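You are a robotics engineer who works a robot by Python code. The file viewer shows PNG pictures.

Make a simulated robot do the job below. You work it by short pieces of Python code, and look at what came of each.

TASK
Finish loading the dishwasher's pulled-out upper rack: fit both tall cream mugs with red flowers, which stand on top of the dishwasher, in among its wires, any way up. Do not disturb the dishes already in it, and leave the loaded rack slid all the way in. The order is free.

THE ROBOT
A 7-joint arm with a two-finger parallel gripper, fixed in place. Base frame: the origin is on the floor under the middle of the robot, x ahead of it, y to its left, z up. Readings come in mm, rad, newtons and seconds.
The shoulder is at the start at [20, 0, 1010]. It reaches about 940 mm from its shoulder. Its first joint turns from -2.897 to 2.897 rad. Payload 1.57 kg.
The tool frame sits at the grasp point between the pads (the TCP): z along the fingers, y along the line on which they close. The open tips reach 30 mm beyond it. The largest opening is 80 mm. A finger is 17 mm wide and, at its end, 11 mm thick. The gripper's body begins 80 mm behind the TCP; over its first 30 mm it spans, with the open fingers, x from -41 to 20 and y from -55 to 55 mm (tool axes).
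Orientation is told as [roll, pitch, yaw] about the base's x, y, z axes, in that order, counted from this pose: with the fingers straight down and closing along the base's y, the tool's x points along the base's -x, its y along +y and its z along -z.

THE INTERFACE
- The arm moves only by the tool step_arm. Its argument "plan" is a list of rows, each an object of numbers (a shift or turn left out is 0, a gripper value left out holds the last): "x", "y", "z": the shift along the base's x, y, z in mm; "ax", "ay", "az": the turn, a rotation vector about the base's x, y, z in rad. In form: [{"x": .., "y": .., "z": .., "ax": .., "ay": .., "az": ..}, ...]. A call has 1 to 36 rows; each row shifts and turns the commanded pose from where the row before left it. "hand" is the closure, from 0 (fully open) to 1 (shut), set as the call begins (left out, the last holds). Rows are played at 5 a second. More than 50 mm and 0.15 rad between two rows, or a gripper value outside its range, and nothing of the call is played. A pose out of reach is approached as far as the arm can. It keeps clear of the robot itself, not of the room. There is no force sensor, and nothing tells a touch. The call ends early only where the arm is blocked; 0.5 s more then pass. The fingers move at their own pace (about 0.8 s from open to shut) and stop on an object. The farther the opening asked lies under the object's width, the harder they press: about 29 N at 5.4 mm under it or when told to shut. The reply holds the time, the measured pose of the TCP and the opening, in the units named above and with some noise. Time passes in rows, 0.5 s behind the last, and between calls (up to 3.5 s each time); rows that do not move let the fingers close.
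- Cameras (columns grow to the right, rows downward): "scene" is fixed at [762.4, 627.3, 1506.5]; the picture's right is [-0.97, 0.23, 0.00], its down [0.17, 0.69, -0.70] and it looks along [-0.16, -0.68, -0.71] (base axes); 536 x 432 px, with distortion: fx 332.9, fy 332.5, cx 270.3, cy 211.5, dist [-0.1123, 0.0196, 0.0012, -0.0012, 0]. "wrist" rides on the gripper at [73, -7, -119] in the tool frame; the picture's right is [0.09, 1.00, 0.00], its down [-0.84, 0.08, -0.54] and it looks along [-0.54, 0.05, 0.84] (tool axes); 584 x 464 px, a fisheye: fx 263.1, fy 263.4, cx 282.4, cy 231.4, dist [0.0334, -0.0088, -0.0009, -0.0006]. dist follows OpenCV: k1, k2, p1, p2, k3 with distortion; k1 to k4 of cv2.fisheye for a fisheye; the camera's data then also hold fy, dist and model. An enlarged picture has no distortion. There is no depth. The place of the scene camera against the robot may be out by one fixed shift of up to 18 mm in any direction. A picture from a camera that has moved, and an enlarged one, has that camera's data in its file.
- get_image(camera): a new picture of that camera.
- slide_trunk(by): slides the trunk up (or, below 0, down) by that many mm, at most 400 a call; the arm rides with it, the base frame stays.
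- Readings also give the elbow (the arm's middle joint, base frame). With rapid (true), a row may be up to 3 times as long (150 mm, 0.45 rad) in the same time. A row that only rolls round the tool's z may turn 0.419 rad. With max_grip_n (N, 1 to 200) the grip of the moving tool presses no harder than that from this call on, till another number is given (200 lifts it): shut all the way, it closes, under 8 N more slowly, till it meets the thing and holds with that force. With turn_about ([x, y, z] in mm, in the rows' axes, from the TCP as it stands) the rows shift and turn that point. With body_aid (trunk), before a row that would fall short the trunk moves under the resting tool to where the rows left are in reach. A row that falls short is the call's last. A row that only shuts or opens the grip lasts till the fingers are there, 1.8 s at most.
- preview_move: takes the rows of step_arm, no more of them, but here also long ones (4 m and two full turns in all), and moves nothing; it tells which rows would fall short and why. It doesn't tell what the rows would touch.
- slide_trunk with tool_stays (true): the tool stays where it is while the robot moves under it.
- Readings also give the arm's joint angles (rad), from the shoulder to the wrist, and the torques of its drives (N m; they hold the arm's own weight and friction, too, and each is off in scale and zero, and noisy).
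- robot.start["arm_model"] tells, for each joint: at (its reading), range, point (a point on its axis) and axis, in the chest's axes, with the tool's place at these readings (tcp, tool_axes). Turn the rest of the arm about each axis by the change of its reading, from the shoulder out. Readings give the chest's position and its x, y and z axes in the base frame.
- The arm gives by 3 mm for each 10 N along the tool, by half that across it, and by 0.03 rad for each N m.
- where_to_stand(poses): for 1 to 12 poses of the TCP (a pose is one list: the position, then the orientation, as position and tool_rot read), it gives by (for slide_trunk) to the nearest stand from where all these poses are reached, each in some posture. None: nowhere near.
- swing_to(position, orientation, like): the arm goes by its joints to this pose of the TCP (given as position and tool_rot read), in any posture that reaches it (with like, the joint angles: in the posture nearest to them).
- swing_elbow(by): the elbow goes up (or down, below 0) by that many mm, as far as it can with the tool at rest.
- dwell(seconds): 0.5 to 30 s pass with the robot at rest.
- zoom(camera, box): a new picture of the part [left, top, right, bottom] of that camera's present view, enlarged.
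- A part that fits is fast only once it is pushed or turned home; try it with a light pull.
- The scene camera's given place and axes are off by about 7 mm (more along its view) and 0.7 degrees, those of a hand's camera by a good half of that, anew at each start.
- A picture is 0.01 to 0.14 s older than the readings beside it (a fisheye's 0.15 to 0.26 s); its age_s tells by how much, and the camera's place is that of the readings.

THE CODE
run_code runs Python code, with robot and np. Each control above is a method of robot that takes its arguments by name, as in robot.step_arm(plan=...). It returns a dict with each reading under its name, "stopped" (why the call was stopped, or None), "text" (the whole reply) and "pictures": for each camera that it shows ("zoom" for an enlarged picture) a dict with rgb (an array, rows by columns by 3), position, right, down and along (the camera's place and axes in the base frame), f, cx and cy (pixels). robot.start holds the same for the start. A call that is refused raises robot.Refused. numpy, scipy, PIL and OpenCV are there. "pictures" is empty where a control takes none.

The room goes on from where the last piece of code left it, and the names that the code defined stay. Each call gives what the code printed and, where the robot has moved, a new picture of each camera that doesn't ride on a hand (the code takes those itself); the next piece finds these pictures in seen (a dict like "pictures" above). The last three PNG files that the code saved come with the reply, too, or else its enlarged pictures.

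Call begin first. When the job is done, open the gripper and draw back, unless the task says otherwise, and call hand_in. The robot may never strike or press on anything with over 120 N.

Request:
begin()

```text
The code runs in /workdir/runs/start0.
time_s: 0.0
position: [395.2, 104.1, 1062.6]
tool_rot: [0.001, 0.001, 0.0]
grip_width: 79.8
joint angles: [-0.246, 0.033, 0.026, 1.876, -0.002, 1.234, 0.274]
joint torques: [-0.22, -9.01, -0.47, -6.76, 0.04, -0.09, -0.07]
elbow: [66.2, 13.1, 1369.4]
trunk travel left (down, up): [-25.0, 90.0]
chest position: [-0.0, -0.4, 1010.0]
chest axes: [[1.0, 0.0, 0.0], [0.0, 1.0, 0.0], [0.0, 0.0, 1.0]]
at 0 s; pictures: scene
```

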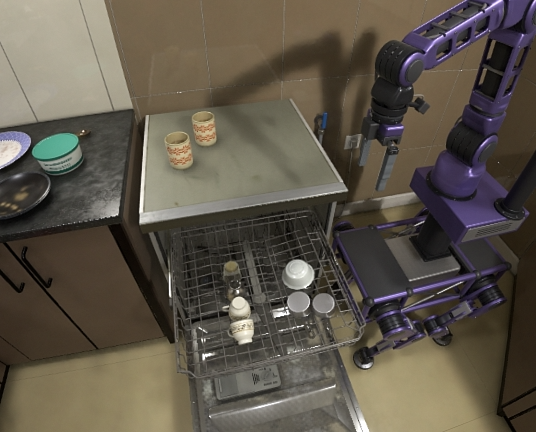

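```python
import json
from PIL import Image
print(robot.start.keys())
print(robot.start['arm_model'])
print({k:v for k,v in robot.start['pictures']['scene'].items() if k!='rgb'})
r=robot.zoom(camera='scene',box=[150,190,380,390]); Image.fromarray(r['pictures']['zoom']['rgb']).save('a.png')
print({k:v for k,v in r['pictures']['zoom'].items() if k!='rgb'}, r['pictures']['zoom']['rgb'].shape)
r=robot.zoom(camera='scene',box=[150,100,240,180]); Image.fromarray(r['pictures']['zoom']['rgb']).save('b.png')
r=robot.get_image(camera='wrist'); Image.fromarray(r['pictures']['wrist']['rgb']).save('c.png')
print({k:v for k,v in r['pictures']['wrist'].items() if k!='rgb'})
print(r['text'])
```

```text
dict_keys(['stopped', 'text', 'time_s', 'position', 'tool_rot', 'grip_width', 'joint angles', 'joint torques', 'elbow', 'trunk travel left (down, up)', 'chest position', 'chest axes', 'pictures', 'arm_model'])
{'at': [-0.24644, 0.03264, 0.02688, 1.87536, -0.00105, 1.2336, 0.27349], 'range': [[-2.86234, 2.86234], [-1.46608, 2.05949], [-2.56563, 2.56563], [0.03491, 2.56563], [-2.86234, 2.86234], [-2.00713, 2.00713], [-3.00197, 3.00197]], 'point': [[20.0, 0.0, -150.0], [20.0, 0.0, 0.0], [23.4, 0.9, 107.9], [66.0, 12.6, 358.6], [179.3, 44.3, 355.5], [395.5, 105.0, 276.8], [395.5, 105.0, 206.8]], 'axis': [[0.0, 0.0, -1.0], [-0.2439, 0.9698, 0.0], [0.0317, 0.008, 0.9995], [-0.2698, 0.9629, 0.0009], [0.9086, 0.2549, -0.3309], [-0.2702, 0.9628, -0.0001], [-0.0001, -0.0001, -1.0]], 'slides': [False, False, False, False, False, False, False], 'tcp': [395.5, 105.0, 51.8], 'tool_axes': [[-1.0, -0.0001, 0.0001], [-0.0001, 1.0, -0.0001], [-0.0001, -0.0001, -1.0]]}
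{'position': array([ 762.4,  627.3, 1506.5]), 'right': array([-0.9724,  0.2335,  0.    ]), 'down': array([ 0.1659,  0.6908, -0.7037]), 'along': array([-0.1643, -0.6843, -0.7105]), 'f': 332.9, 'cx': 270.3, 'cy': 211.5, 'fy': 332.5, 'dist': array([-0.1123,  0.0196,  0.0012, -0.0012,  0.    ]), 'model': 'radial', 'age_s': 0.122}
{'position': array([ 762.4,  627.3, 1506.5]), 'right': array([-0.9724,  0.2335,  0.    ]), 'down': array([ 0.1659,  0.6908, -0.7037]), 'along': array([-0.1643, -0.6843, -0.7105]), 'f': 691.5, 'cx': 279.1, 'cy': 45.4, 'age_s': 0.122} (434, 536, 3)
{'position': array([ 321.9,   98.2, 1181.5]), 'right': array([-9.190e-02,  9.957e-01,  6.000e-04]), 'down': array([0.8371, 0.0769, 0.5415]), 'along': array([ 0.5392,  0.0503, -0.8406]), 'f': 263.1, 'cx': 282.4, 'cy': 231.4, 'fy': 263.4, 'dist': array([ 0.0334, -0.0088, -0.0009, -0.0006]), 'model': 'fisheye', 'age_s': 0.203}
taken
at 0 s; pictures: a.png, b.png, c.png
```

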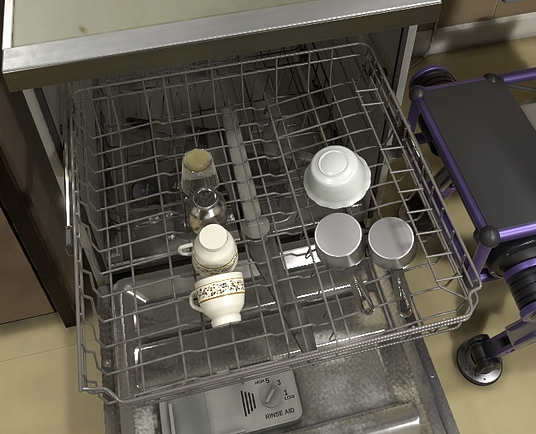

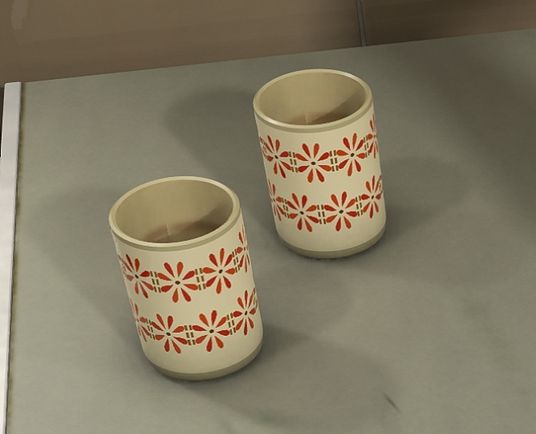

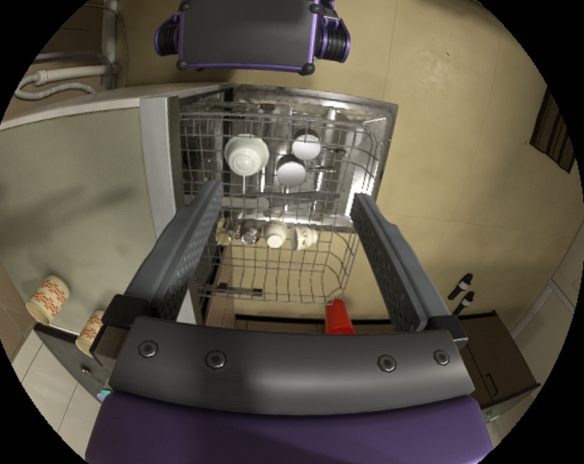

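```python
import cv2
from scipy.spatial.transform import Rotation as Rot
from PIL import ImageDraw
np.set_printoptions(precision=3,suppress=True,linewidth=150)
def camR(c):
    R=np.array([c['right'],c['down'],c['along']],float)
    u,s,vt=np.linalg.svd(R); return u@vt
def Kof(c): return np.array([[c['f'],0,c['cx']],[0,c.get('fy',c['f']),c['cy']],[0,0,1.]])
def ray(c,uv):
    p=np.array(uv,float).reshape(-1,1,2); K=Kof(c); m=c.get('model')
    if m=='fisheye':
        x=(p[:,0,0]-K[0,2])/K[0,0]; y=(p[:,0,1]-K[1,2])/K[1,1]
        td=np.hypot(x,y); t=td.copy(); k=c['dist']
        for i in range(20): t=td/(1+k[0]*t**2+k[1]*t**4+k[2]*t**6+k[3]*t**8)
        s=np.sin(t)/np.maximum(td,1e-9); d=np.c_[x*s,y*s,np.cos(t)]
    else:
        n=cv2.undistortPoints(p,K,np.array(c['dist']) if m else None).reshape(-1,2); d=np.c_[n,np.ones(len(n))]
    d=d@camR(c); d/=np.linalg.norm(d,axis=1)[:,None]
    return d[0] if np.ndim(uv)==1 else d
def proj(c,P):
    Q=(np.array(P,float).reshape(-1,3)-c['position'])@camR(c).T; K=Kof(c); m=c.get('model')
    if m=='fisheye':
        r=np.hypot(Q[:,0],Q[:,1]); t=np.arctan2(r,Q[:,2]); k=c['dist']
        td=t*(1+k[0]*t**2+k[1]*t**4+k[2]*t**6+k[3]*t**8); s=td/np.maximum(r,1e-9)
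        uv=np.c_[Q[:,0]*s*K[0,0]+K[0,2],Q[:,1]*s*K[1,1]+K[1,2]]
    else:
        uv=cv2.projectPoints(Q,np.zeros(3),np.zeros(3),K,np.array(c['dist']) if m else None)[0].reshape(-1,2)
    return uv[0] if np.ndim(P)==1 else uv
def onz(c,uv,z):
    d=ray(c,uv); t=(z-c['position'][2])/d[...,2]
    return c['position']+d*np.array(t)[...,None]
def tri(*obs):
    A=np.zeros((3,3));b=np.zeros(3);L=[]
    for c,uv in obs:
        d=ray(c,uv);M=np.eye(3)-np.outer(d,d);A+=M;b+=M@c['position'];L.append((M,c['position']))
    p=np.linalg.solve(A,b); return p,np.array([np.linalg.norm(M@(p-o)) for M,o in L])
def save(c,name,s=1):
    im=Image.fromarray(c['rgb'])
    if s!=1: im=im.resize((int(im.width*s),int(im.height*s)),Image.LANCZOS)
    im.save(name)
S0=robot.start['pictures']['scene']; W0=r['pictures']['wrist']
print('mugA rim',tri((S0,(203,116)),(W0,(37,312))))
print('mugB rim',tri((S0,(177,138)),(W0,(82,345))))
print('bowl',tri((S0,(298,267)),(W0,(246,154))))
print('pot1',tri((S0,(298,301)),(W0,(291,173))))
print('pot2',tri((S0,(323,303)),(W0,(307,146))))
print('cup',tri((S0,(239,302)),(W0,(275,240))))
print('top corner',tri((S0,(347,190)),(W0,(165,97))))
save(W0,'c.png',2)
```

```text
mugA rim (array([ 747.4  , -422.806,  936.422]), array([1.423, 1.423]))
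mugB rim (array([ 840.812, -325.227,  929.608]), array([3.634, 3.634]))
bowl (array([510.595,  20.234, 575.291]), array([11.681, 11.681]))
pot1 (array([548.749, 135.786, 567.914]), array([6.717, 6.717]))
pot2 (array([475.484, 165.124, 574.918]), array([7.429, 7.429]))
cup (array([732.102, 111.752, 595.637]), array([5.871, 5.871]))
top corner (array([350.753, -61.321, 825.722]), array([2.722, 2.722]))
at 0 s; pictures: c.png
```

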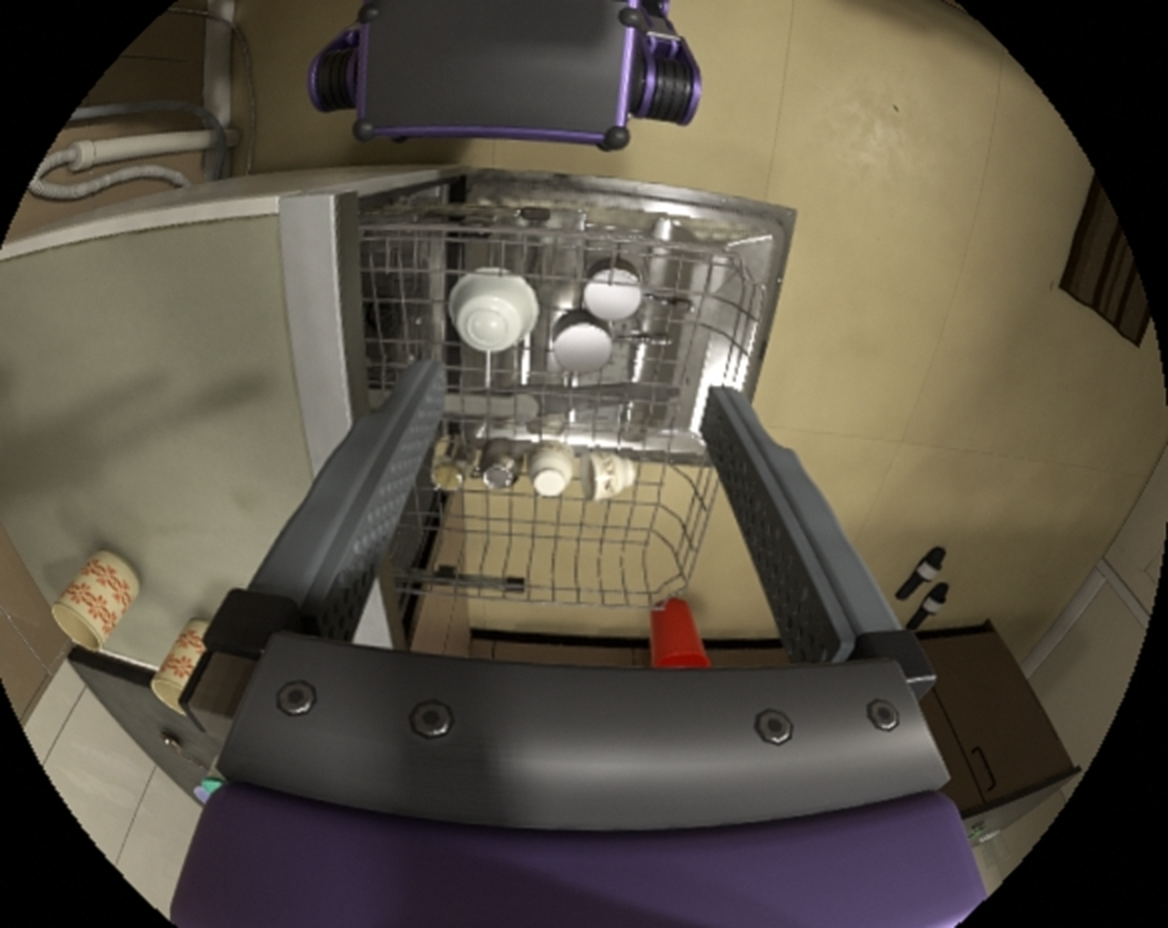

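```python
R0=np.diag([-1.,1,-1])
def Rof(rpy): return Rot.from_euler('xyz',rpy).as_matrix()@R0
def rpyof(R): return Rot.from_matrix(R@R0.T).as_euler('xyz')
st={'last':robot.start}
def upd(r):
    if 'position' in r: st['last']=r
    return r
def pose():
    r=st['last']; return np.array(r['position'],float),Rof(r['tool_rot'])
def rows_to(p,R,step=30,astep=0.1,p0=None,Rs=None):
    if p0 is None: p0,Rs=pose()
    dp=np.array(p,float)-p0; rv=Rot.from_matrix(R@Rs.T).as_rotvec()
    n=int(max(1,np.ceil(np.linalg.norm(dp)/step),np.ceil(np.linalg.norm(rv)/astep)))
    return [dict(x=dp[0]/n,y=dp[1]/n,z=dp[2]/n,ax=rv[0]/n,ay=rv[1]/n,az=rv[2]/n) for i in range(n)]
def show(r=None):
    r=r or st['last']
    print('t',r['time_s'],'pos',r['position'],'rot',r['tool_rot'],'w',r['grip_width'],'stop',r['stopped'],'\n  q',r['joint angles'],'tq',r['joint torques'],'elb',r['elbow'])
def play(rows,**k):
    for i in range(0,len(rows),36):
        r=upd(robot.step_arm(plan=[{a:float(b) for a,b in w.items()} for w in rows[i:i+36]],**k))
        if r['stopped']: print('STOPPED',r['text']); break
    return r
def go(p,R=None,step=30,astep=0.1,quiet=False,**k):
    if R is None: R=pose()[1]
    elif np.ndim(R)==1: R=Rof(R)
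    r=play(rows_to(p,R,step,astep),**k)
    if not quiet: show(r)
    return r
def pic(cam='wrist'):
    return robot.get_image(camera=cam)['pictures'][cam]
def zoom(cam,box): return robot.zoom(camera=cam,box=[int(b) for b in box])['pictures']['zoom']
print(robot.preview_move(plan=rows_to([680,100,960],Rof([0,0.3,0])))['text'])
go([680,100,960],[0,0.3,0])
W1=pic(); save(W1,'a.png',2)
```

```text
would fall short: row 10, 11 (row 10: the arm is stretched; short by 10.0 mm and 0.017 rad; no clear posture reaches the last pose from here; it does with the tool turned by [0.349, -0.367, -0.105] rad about the base axes; with body_aid the robot looks for a place from which the rows are in reach)
t 2.8 pos [645.7, 100.1, 970.5] rot [0.002, 0.263, 0.002] w 79.8 stop None 
  q [-0.147, 1.206, -0.019, 0.227, 0.059, 1.969, 0.152] tq [-0.36, -23.15, -0.26, -5.95, 0.05, 0.07, -0.07] elb [364.6, 49.6, 1102.8]
at 3 s; pictures: scene, a.png
```

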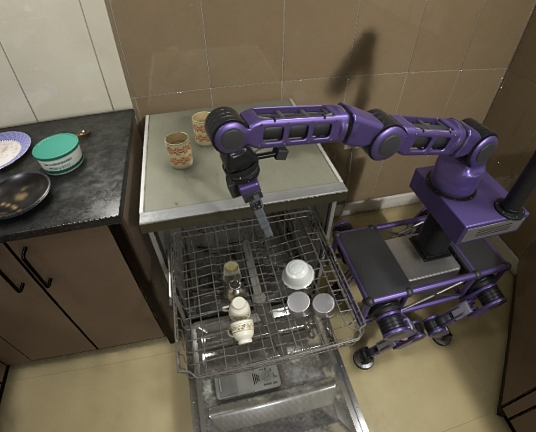

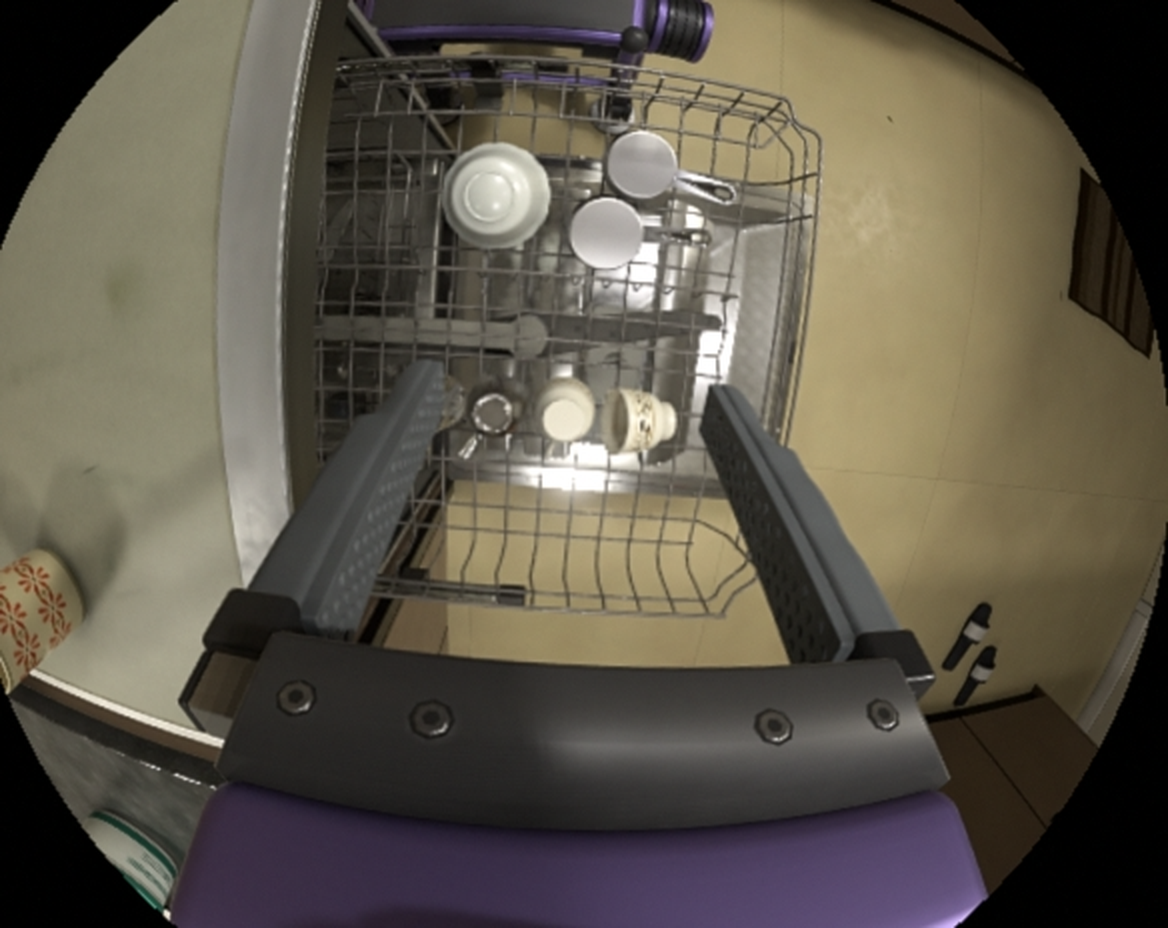

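```python
Z1a=zoom('wrist',[150,20,420,180]); save(Z1a,'a.png',2)
Z1b=zoom('wrist',[150,160,420,320]); save(Z1b,'b.png',2)
Zs=zoom('scene',[160,205,375,385]); save(Zs,'c.png',2.4)
print({k:v for k,v in Z1a.items() if k!='rgb'})
```

```text
{'position': array([ 606. ,   92.4, 1106.3]), 'right': array([-0.091,  0.996,  0.025]), 'down': array([0.949, 0.079, 0.306]), 'along': array([ 0.303,  0.052, -0.952]), 'f': 402.1, 'cx': 284.7, 'cy': 561.0, 'age_s': 0.205}
at 3 s; pictures: a.png, b.png, c.png
```

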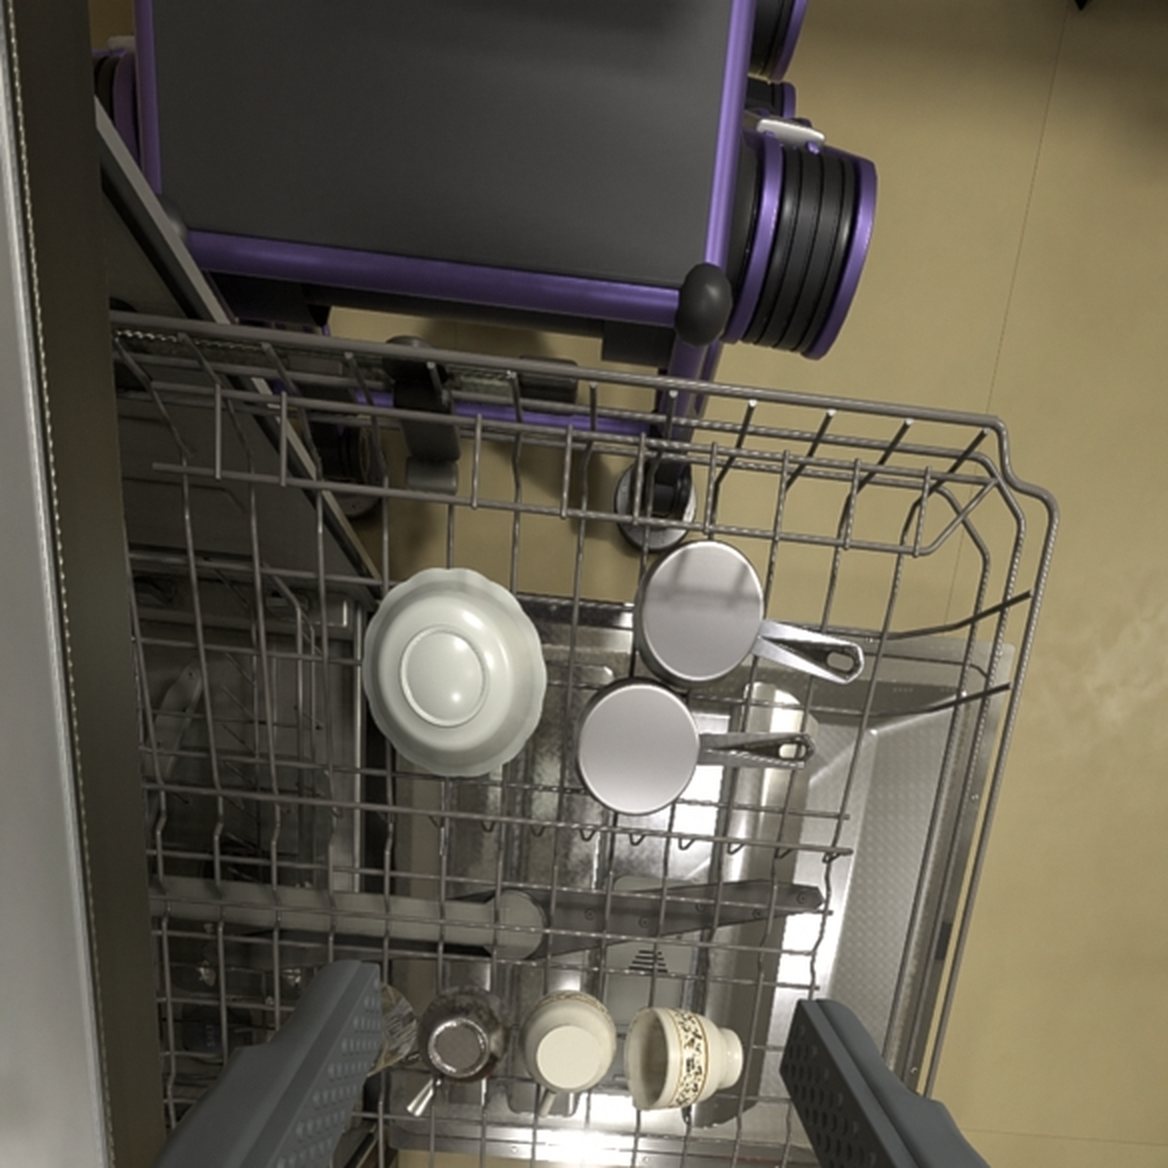

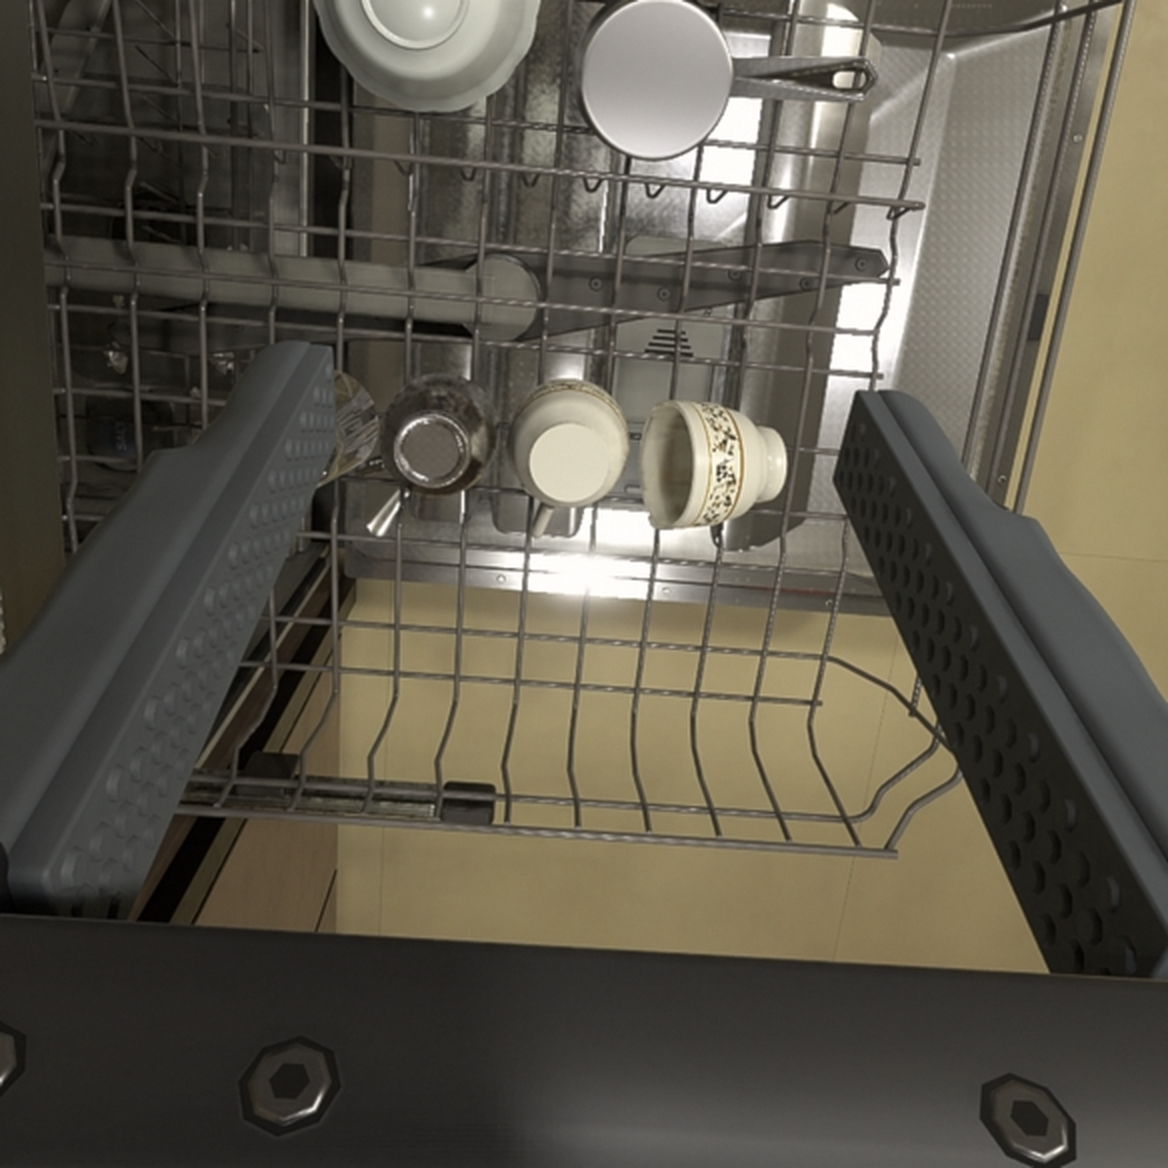

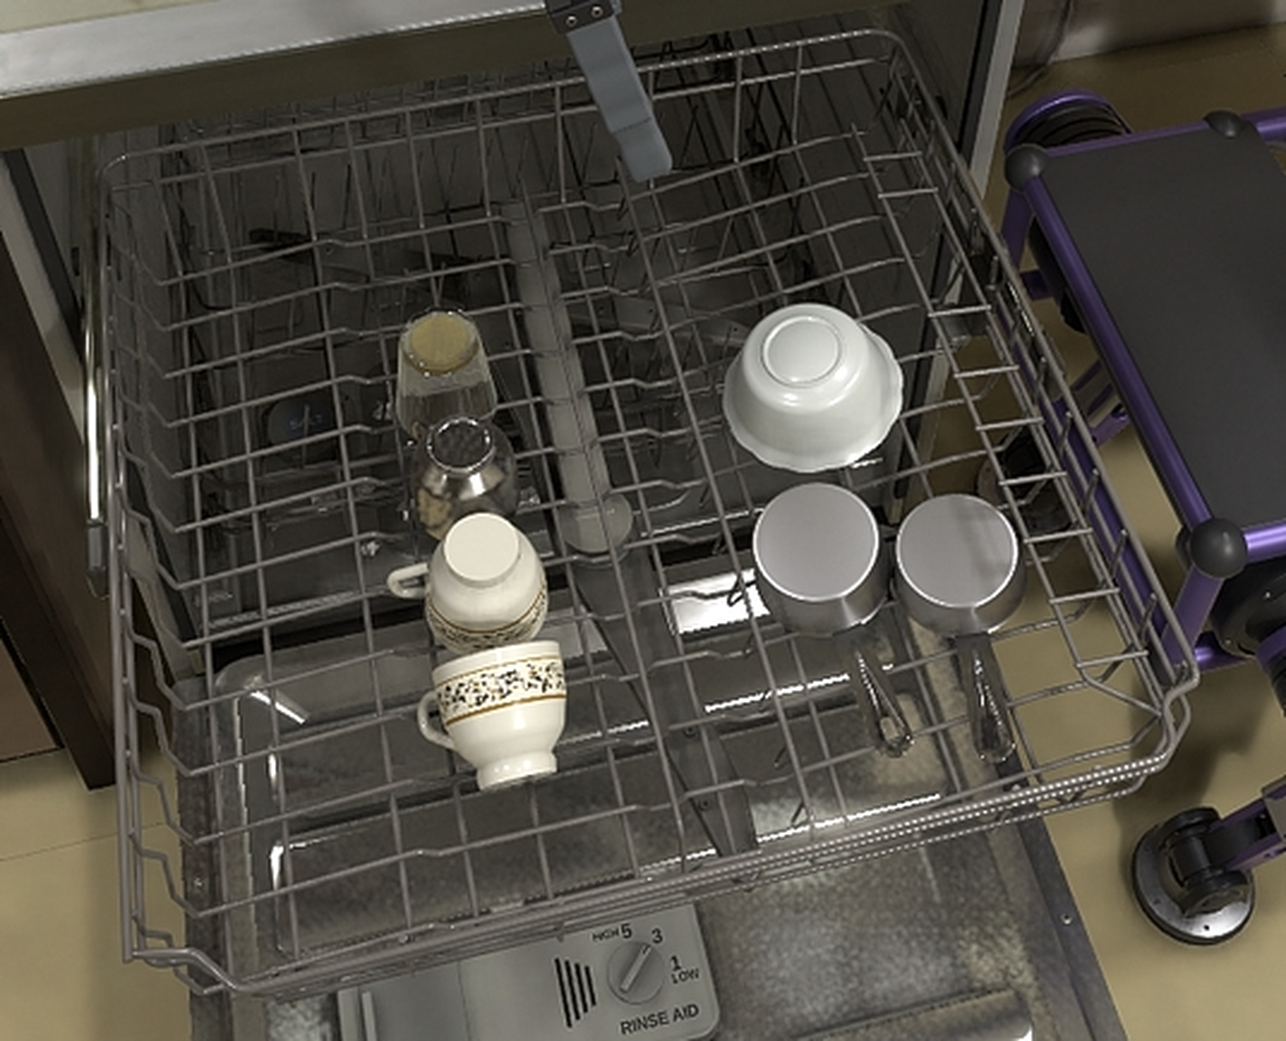

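```python
views={}
def snap(name):
    w=pic(); z=zoom('wrist',[130,30,440,340]); views[name]=(w,z); return w,z
go([520,130,830],[0,0.15,0]); snap('v1')
go([640,130,830],[0,0.15,0]); snap('v2')
go([640,230,830],[0,0.15,0]); snap('v3')
for n,f in zip(['v1','v2','v3'],'abc'): save(views[n][1],f+'.png',2)
```

```text
t 4.8 pos [517.9, 132.7, 830.7] rot [-0.004, 0.15, -0.001] w 79.8 stop None 
  q [-0.258, 0.712, -0.016, 1.581, 0.051, 0.995, 0.215] tq [0.11, -17.72, -0.32, -5.7, 0.11, 0.14, -0.12] elb [274.1, 68.6, 1259.4]
t 6.3 pos [640.5, 129.7, 827.7] rot [-0.005, 0.153, 0.001] w 79.8 stop None 
  q [-0.206, 1.058, -0.021, 0.913, 0.044, 1.323, 0.178] tq [-0.04, -22.8, -0.5, -6.15, 0.05, 0.02, -0.11] elb [343.1, 67.2, 1152.7]
t 7.5 pos [641.1, 228.0, 829.9] rot [0.003, 0.151, 0.003] w 79.8 stop None 
  q [-0.335, 1.182, -0.005, 0.661, 0.056, 1.438, 0.321] tq [-0.1, -23.14, -0.34, -6.59, 0.16, 0.13, -0.09] elb [348.0, 113.9, 1110.7]
at 7 s; pictures: scene, a.png, b.png, c.png
```

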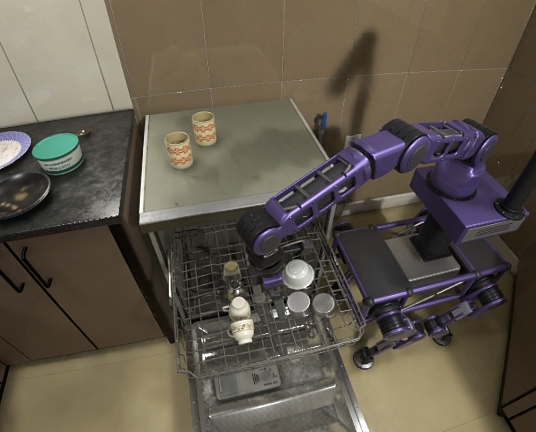

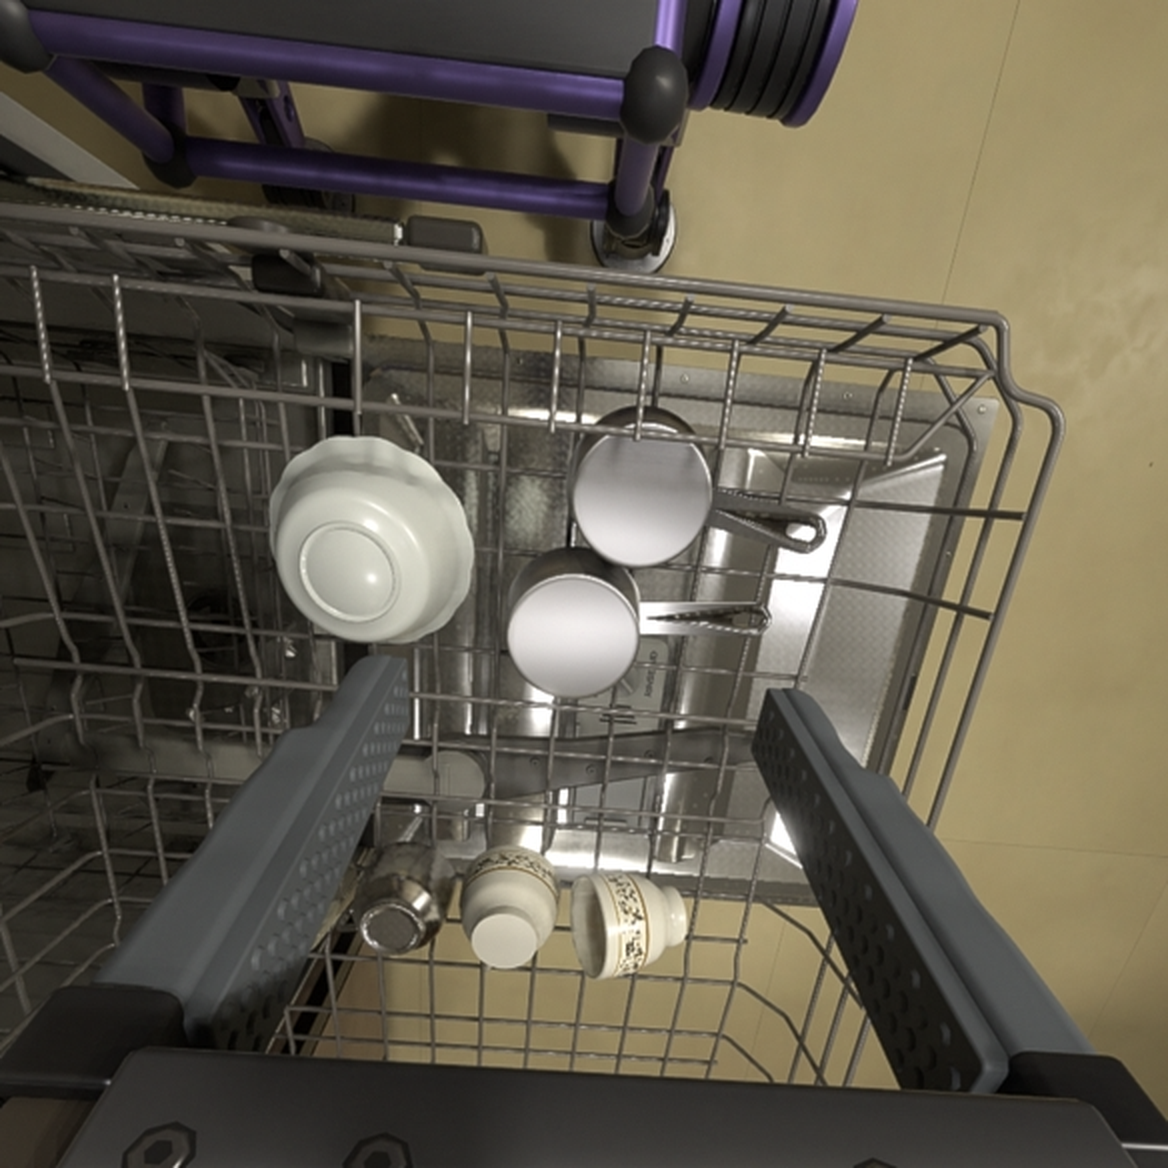

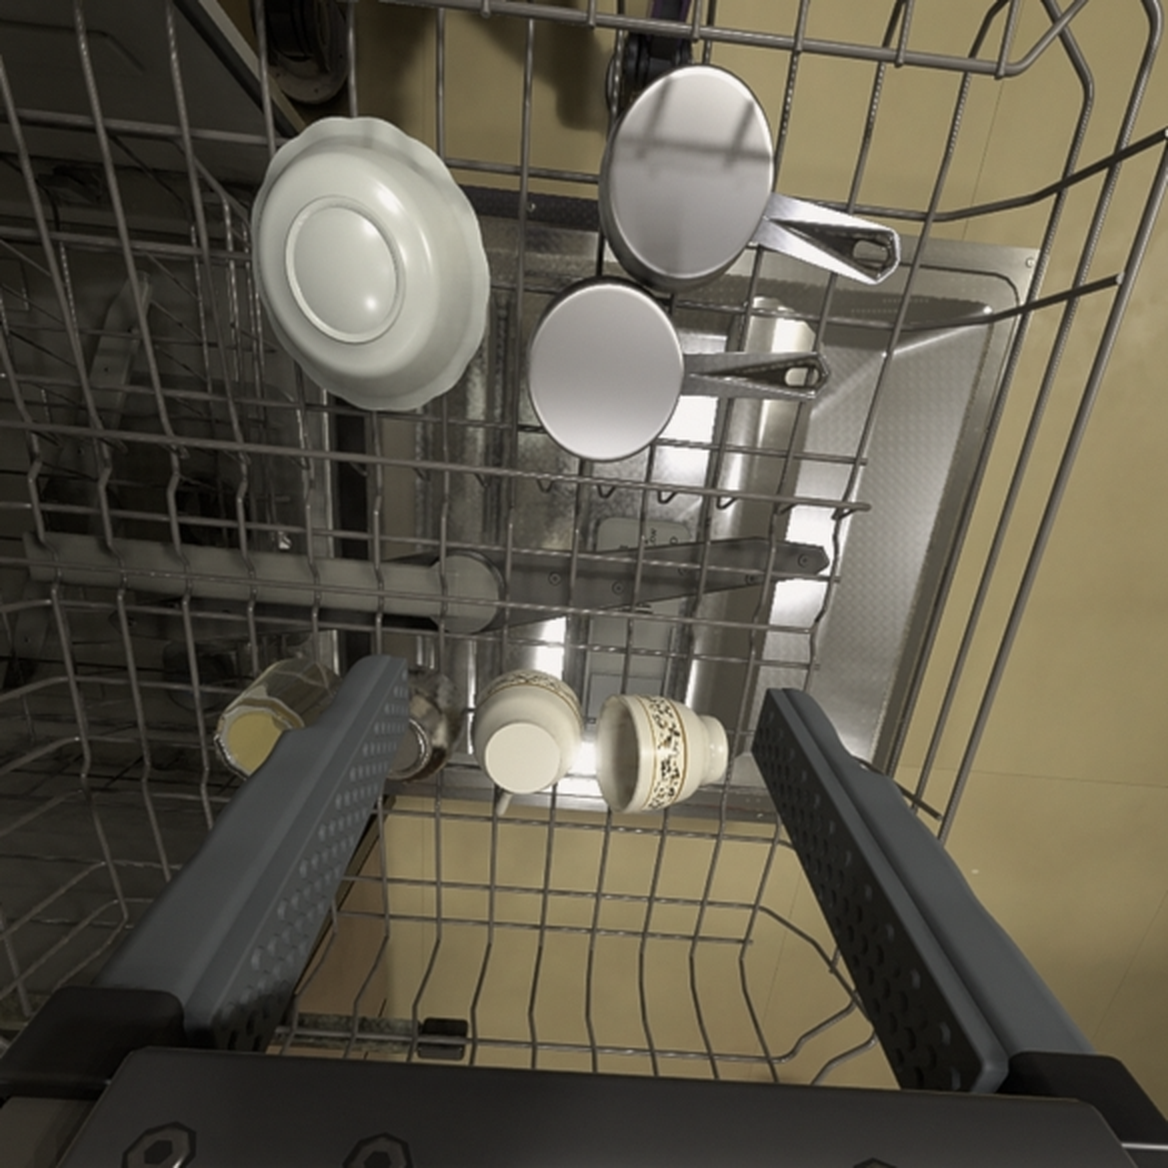

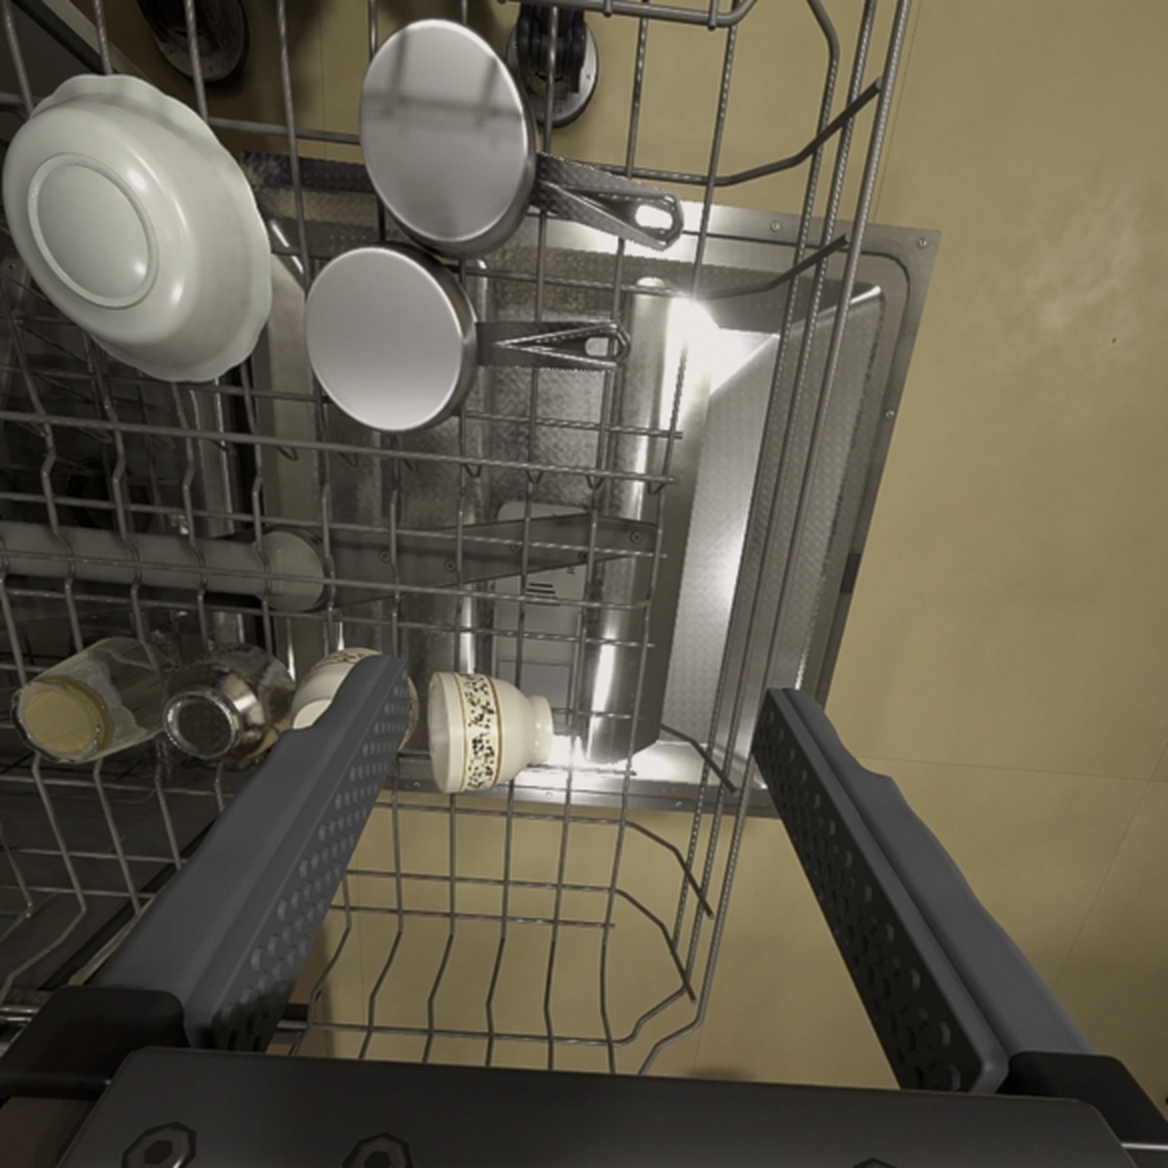

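```python
V={'v1':views['v1'][1],'v2':views['v2'][1],'v3':views['v3'][1],'a':Z1a,'b':Z1b}
def T(name,s=2,**k):
    p,e=tri(*[(V[n],(np.array(uv)+.5)/s-.5) for n,uv in k.items()]); print(name,p.round(1),e.round(1)); return p
T('P1',v2=(750,941),v3=(612,926),v1=(717,1062),b=(821,703))
T('P2',v2=(760,906),v3=(616,889),v1=(722,1036),b=(826,657))
T('P3',v2=(777,842),v3=(626,823),v1=(735,983))
T('P4',v3=(634,773),v1=(746,941))
T('P5',v3=(655,645),v2=(818,666),b=(883,376))
T('P6',v3=(648,605),v2=(812,631),b=(876,331))
T('P7',v3=(667,555),b=(899,282),a=(832,913))
T('P8',v2=(868,508),v3=(677,482),b=(923,206))
T('P9',v2=(866,462),v3=(682,435),b=(920,161))
T('P10',v2=(896,328),v3=(697,296),v1=(829,579))
T('P11',v2=(930,217),v3=(712,181),v1=(848,506))
T('bowl',v1=(347,571),v2=(345,269),v3=(92,231))
T('pot1',v1=(573,635),v2=(607,372),v3=(385,340))
T('pot2',v1=(645,495),v2=(692,173),v3=(445,133))
T('cup',v1=(503,940),v2=(522,758),b=(568,463))
T('steelcup',v1=(393,927),v3=(203,724),b=(432,451))
T('glass',v2=(255,740),v3=(62,720))
T('lyingcup foot',v1=(686,913),v2=(728,750),v3=(552,727),b=(786,464))
T('rim near corner',v1=(1003,320),a=(1000,420))
T('front rim j1',v1=(1022,517),v2=(1165,135),v3=(880,85),a=(1030,595))
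T('front rim j2',v1=(990,615),v2=(1120,279),v3=(845,242),a=(1009,687))
T('front rim j3',v2=(938,816),v3=(733,792))
T('shelf',v1=(888,463),v2=(1001,73),a=(918,553),v3=(712,22))
T('far rail end',v2=(467,1038),b=(495,803),v3=(307,1017))
T('far wall mid wire',v2=(775,1061),b=(843,820),v3=(608,1041))
```

```text
P1 [874.9 286.1 544.6] [1.  1.4 1.3 1.3]
P2 [841.1 283.5 550.5] [0.9 1.  0.1 0.5]
P3 [788.7 283.7 552. ] [1.4 0.8 0.6]
P4 [753.2 285.  548.2] [0.5 0.5]
P5 [671.4 287.  545.9] [0.5 1.  1. ]
P6 [649.  278.9 545.4] [1.  2.9 1.9]
P7 [619.9 286.1 548.8] [0.6 0.3 0.4]
P8 [582.  282.  573.6] [0.8 0.1 0.8]
P9 [559.1 285.  548.3] [1.  0.3 0.8]
P10 [498.9 282.3 551. ] [0.6 0.6 0.1]
P11 [459.7 278.9 566.6] [0.6 1.  1.4]
bowl [512.3  24.4 604.8] [0.2 0.5 0.4]
pot1 [536.6 138.6 588.5] [0.3 0.5 0.3]
pot2 [464.8 165.8 597.4] [0.7 0.6 0.2]
cup [721.3 113.1 611.3] [0.9 1.  1. ]
steelcup [721.1  44.5 606.7] [0.7 0.8 0.8]
glass [727.7 -32.5 602.6] [0.6 0.6]
lyingcup foot [718.8 231.9 574.1] [2.6 2.3 3.  2.3]
rim near corner [393.8 282.7 660.3] [0.4 0.4]
front rim j1 [458.2 318.1 654.2] [0.7 0.2 0.7 0.7]
front rim j2 [499.1 318.5 653.7] [0.9 1.2 1.2 0.5]
front rim j3 [713.6 315.1 662.6] [0.5 0.5]
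shelf [443.2 261.5 643.5] [0.9 0.5 1.5 0.5]
far rail end [913.6  89.9 616.8] [1.7 1.9 3.7]
far wall mid wire [896.5 279.3 638.6] [2.5 1.9 2.5]
at 7 s; pictures: none, as the robot has not moved
```

```python
go([560,150,1000],[0,-0.2,0])
go([640,-250,1010],[0,-0.45,-0.55]); snap('m1')
save(views['m1'][0],'a.png',2); save(views['m1'][1],'b.png',2)
```

```text
t 9.4 pos [559.4, 151.9, 1004.3] rot [0.007, -0.203, -0.006] w 79.8 stop None 
  q [-0.346, 0.415, -0.065, 1.545, -0.031, 0.984, 0.307] tq [-0.68, -15.97, -0.79, -7.09, -0.09, -0.38, -0.02] elb [190.4, 59.4, 1322.4]
t 12.8 pos [644.9, -249.0, 1007.0] rot [0.0, -0.446, -0.543] w 79.8 stop None 
  q [0.19, 0.613, -0.255, 1.29, 0.093, 0.815, 0.129] tq [-0.8, -18.92, -2.01, -6.92, -0.09, -0.65, -0.06] elb [247.1, -52.4, 1283.5]
at 13 s; pictures: scene, a.png, b.png
```

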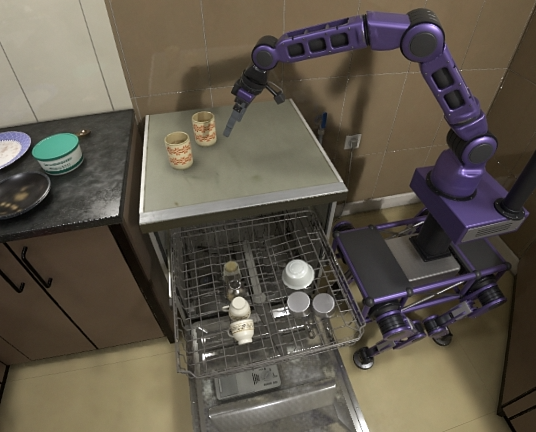

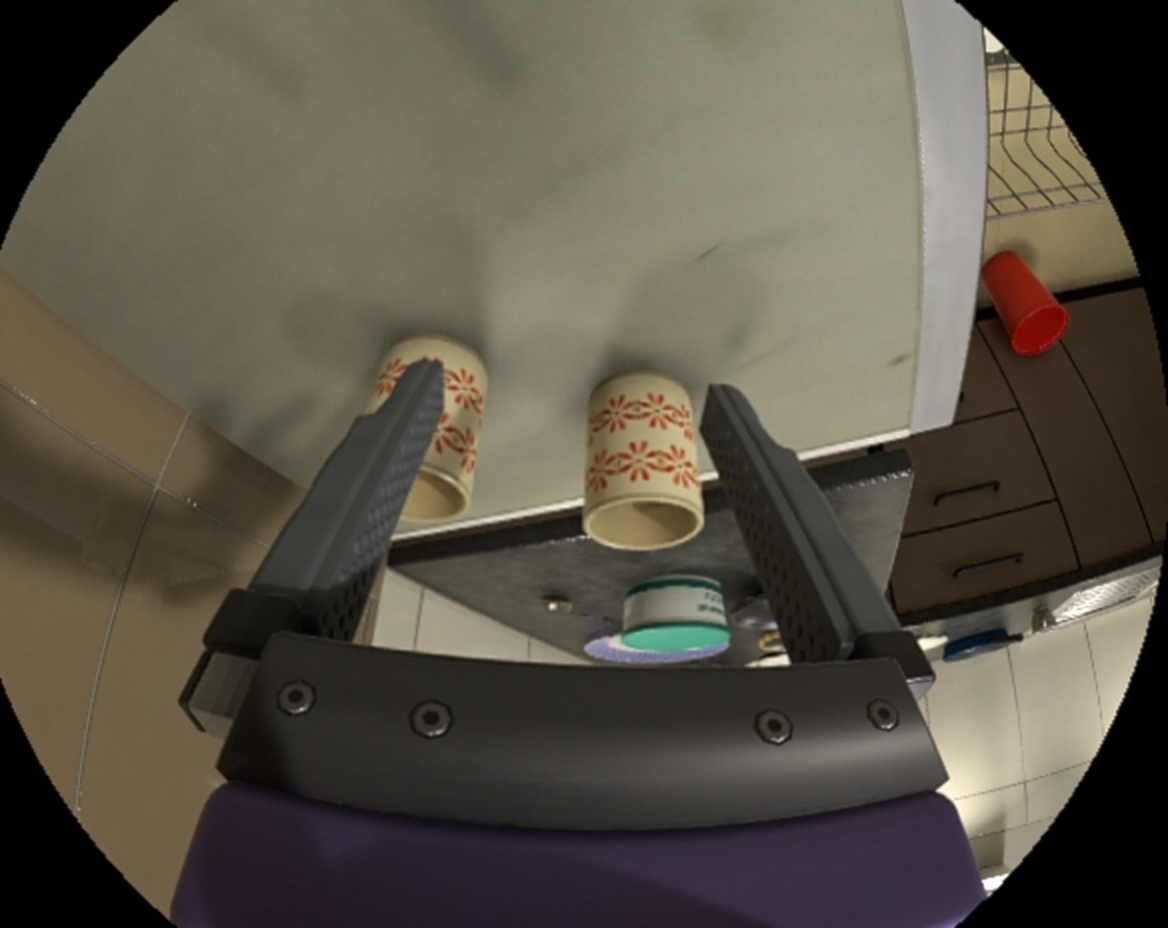

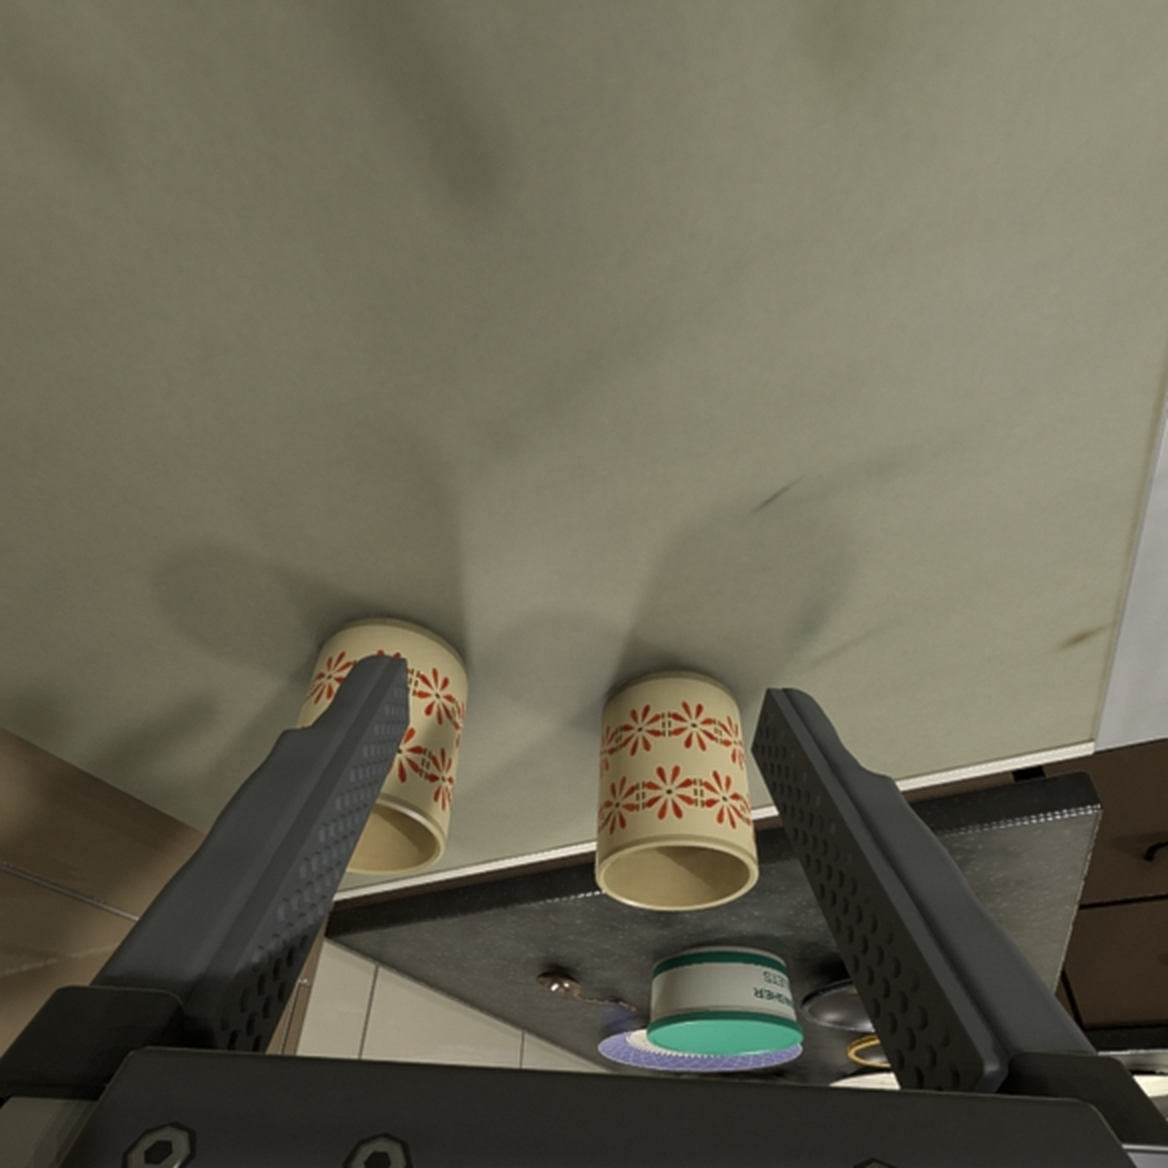

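```python
go([660,-340,1040],[0,-0.3,-0.75]); snap('m2')
go([760,-230,1030],[0,-0.5,-0.95]); snap('m3')
save(views['m2'][1],'a.png',2); save(views['m3'][1],'b.png',2)
z=zoom('scene',[150,20,330,170]); save(z,'c.png',2)
```

```text
t 14.1 pos [655.3, -341.6, 1041.2] rot [-0.003, -0.307, -0.754] w 79.8 stop None 
  q [0.382, 0.935, -0.279, 0.579, 0.154, 1.344, 0.225] tq [0.06, -21.52, -2.06, -6.66, -0.16, -0.45, -0.03] elb [304.2, -125.1, 1194.9]
t 15.3 pos [729.0, -263.9, 1033.1] rot [-0.009, -0.443, -0.884] w 79.8 stop None 
  q [0.237, 1.133, -0.356, 0.246, 0.087, 1.405, 0.559] tq [0.18, -23.24, -1.72, -6.46, -0.26, -0.48, -0.07] elb [346.7, -90.8, 1130.6]
at 15 s; pictures: scene, a.png, b.png, c.png
```

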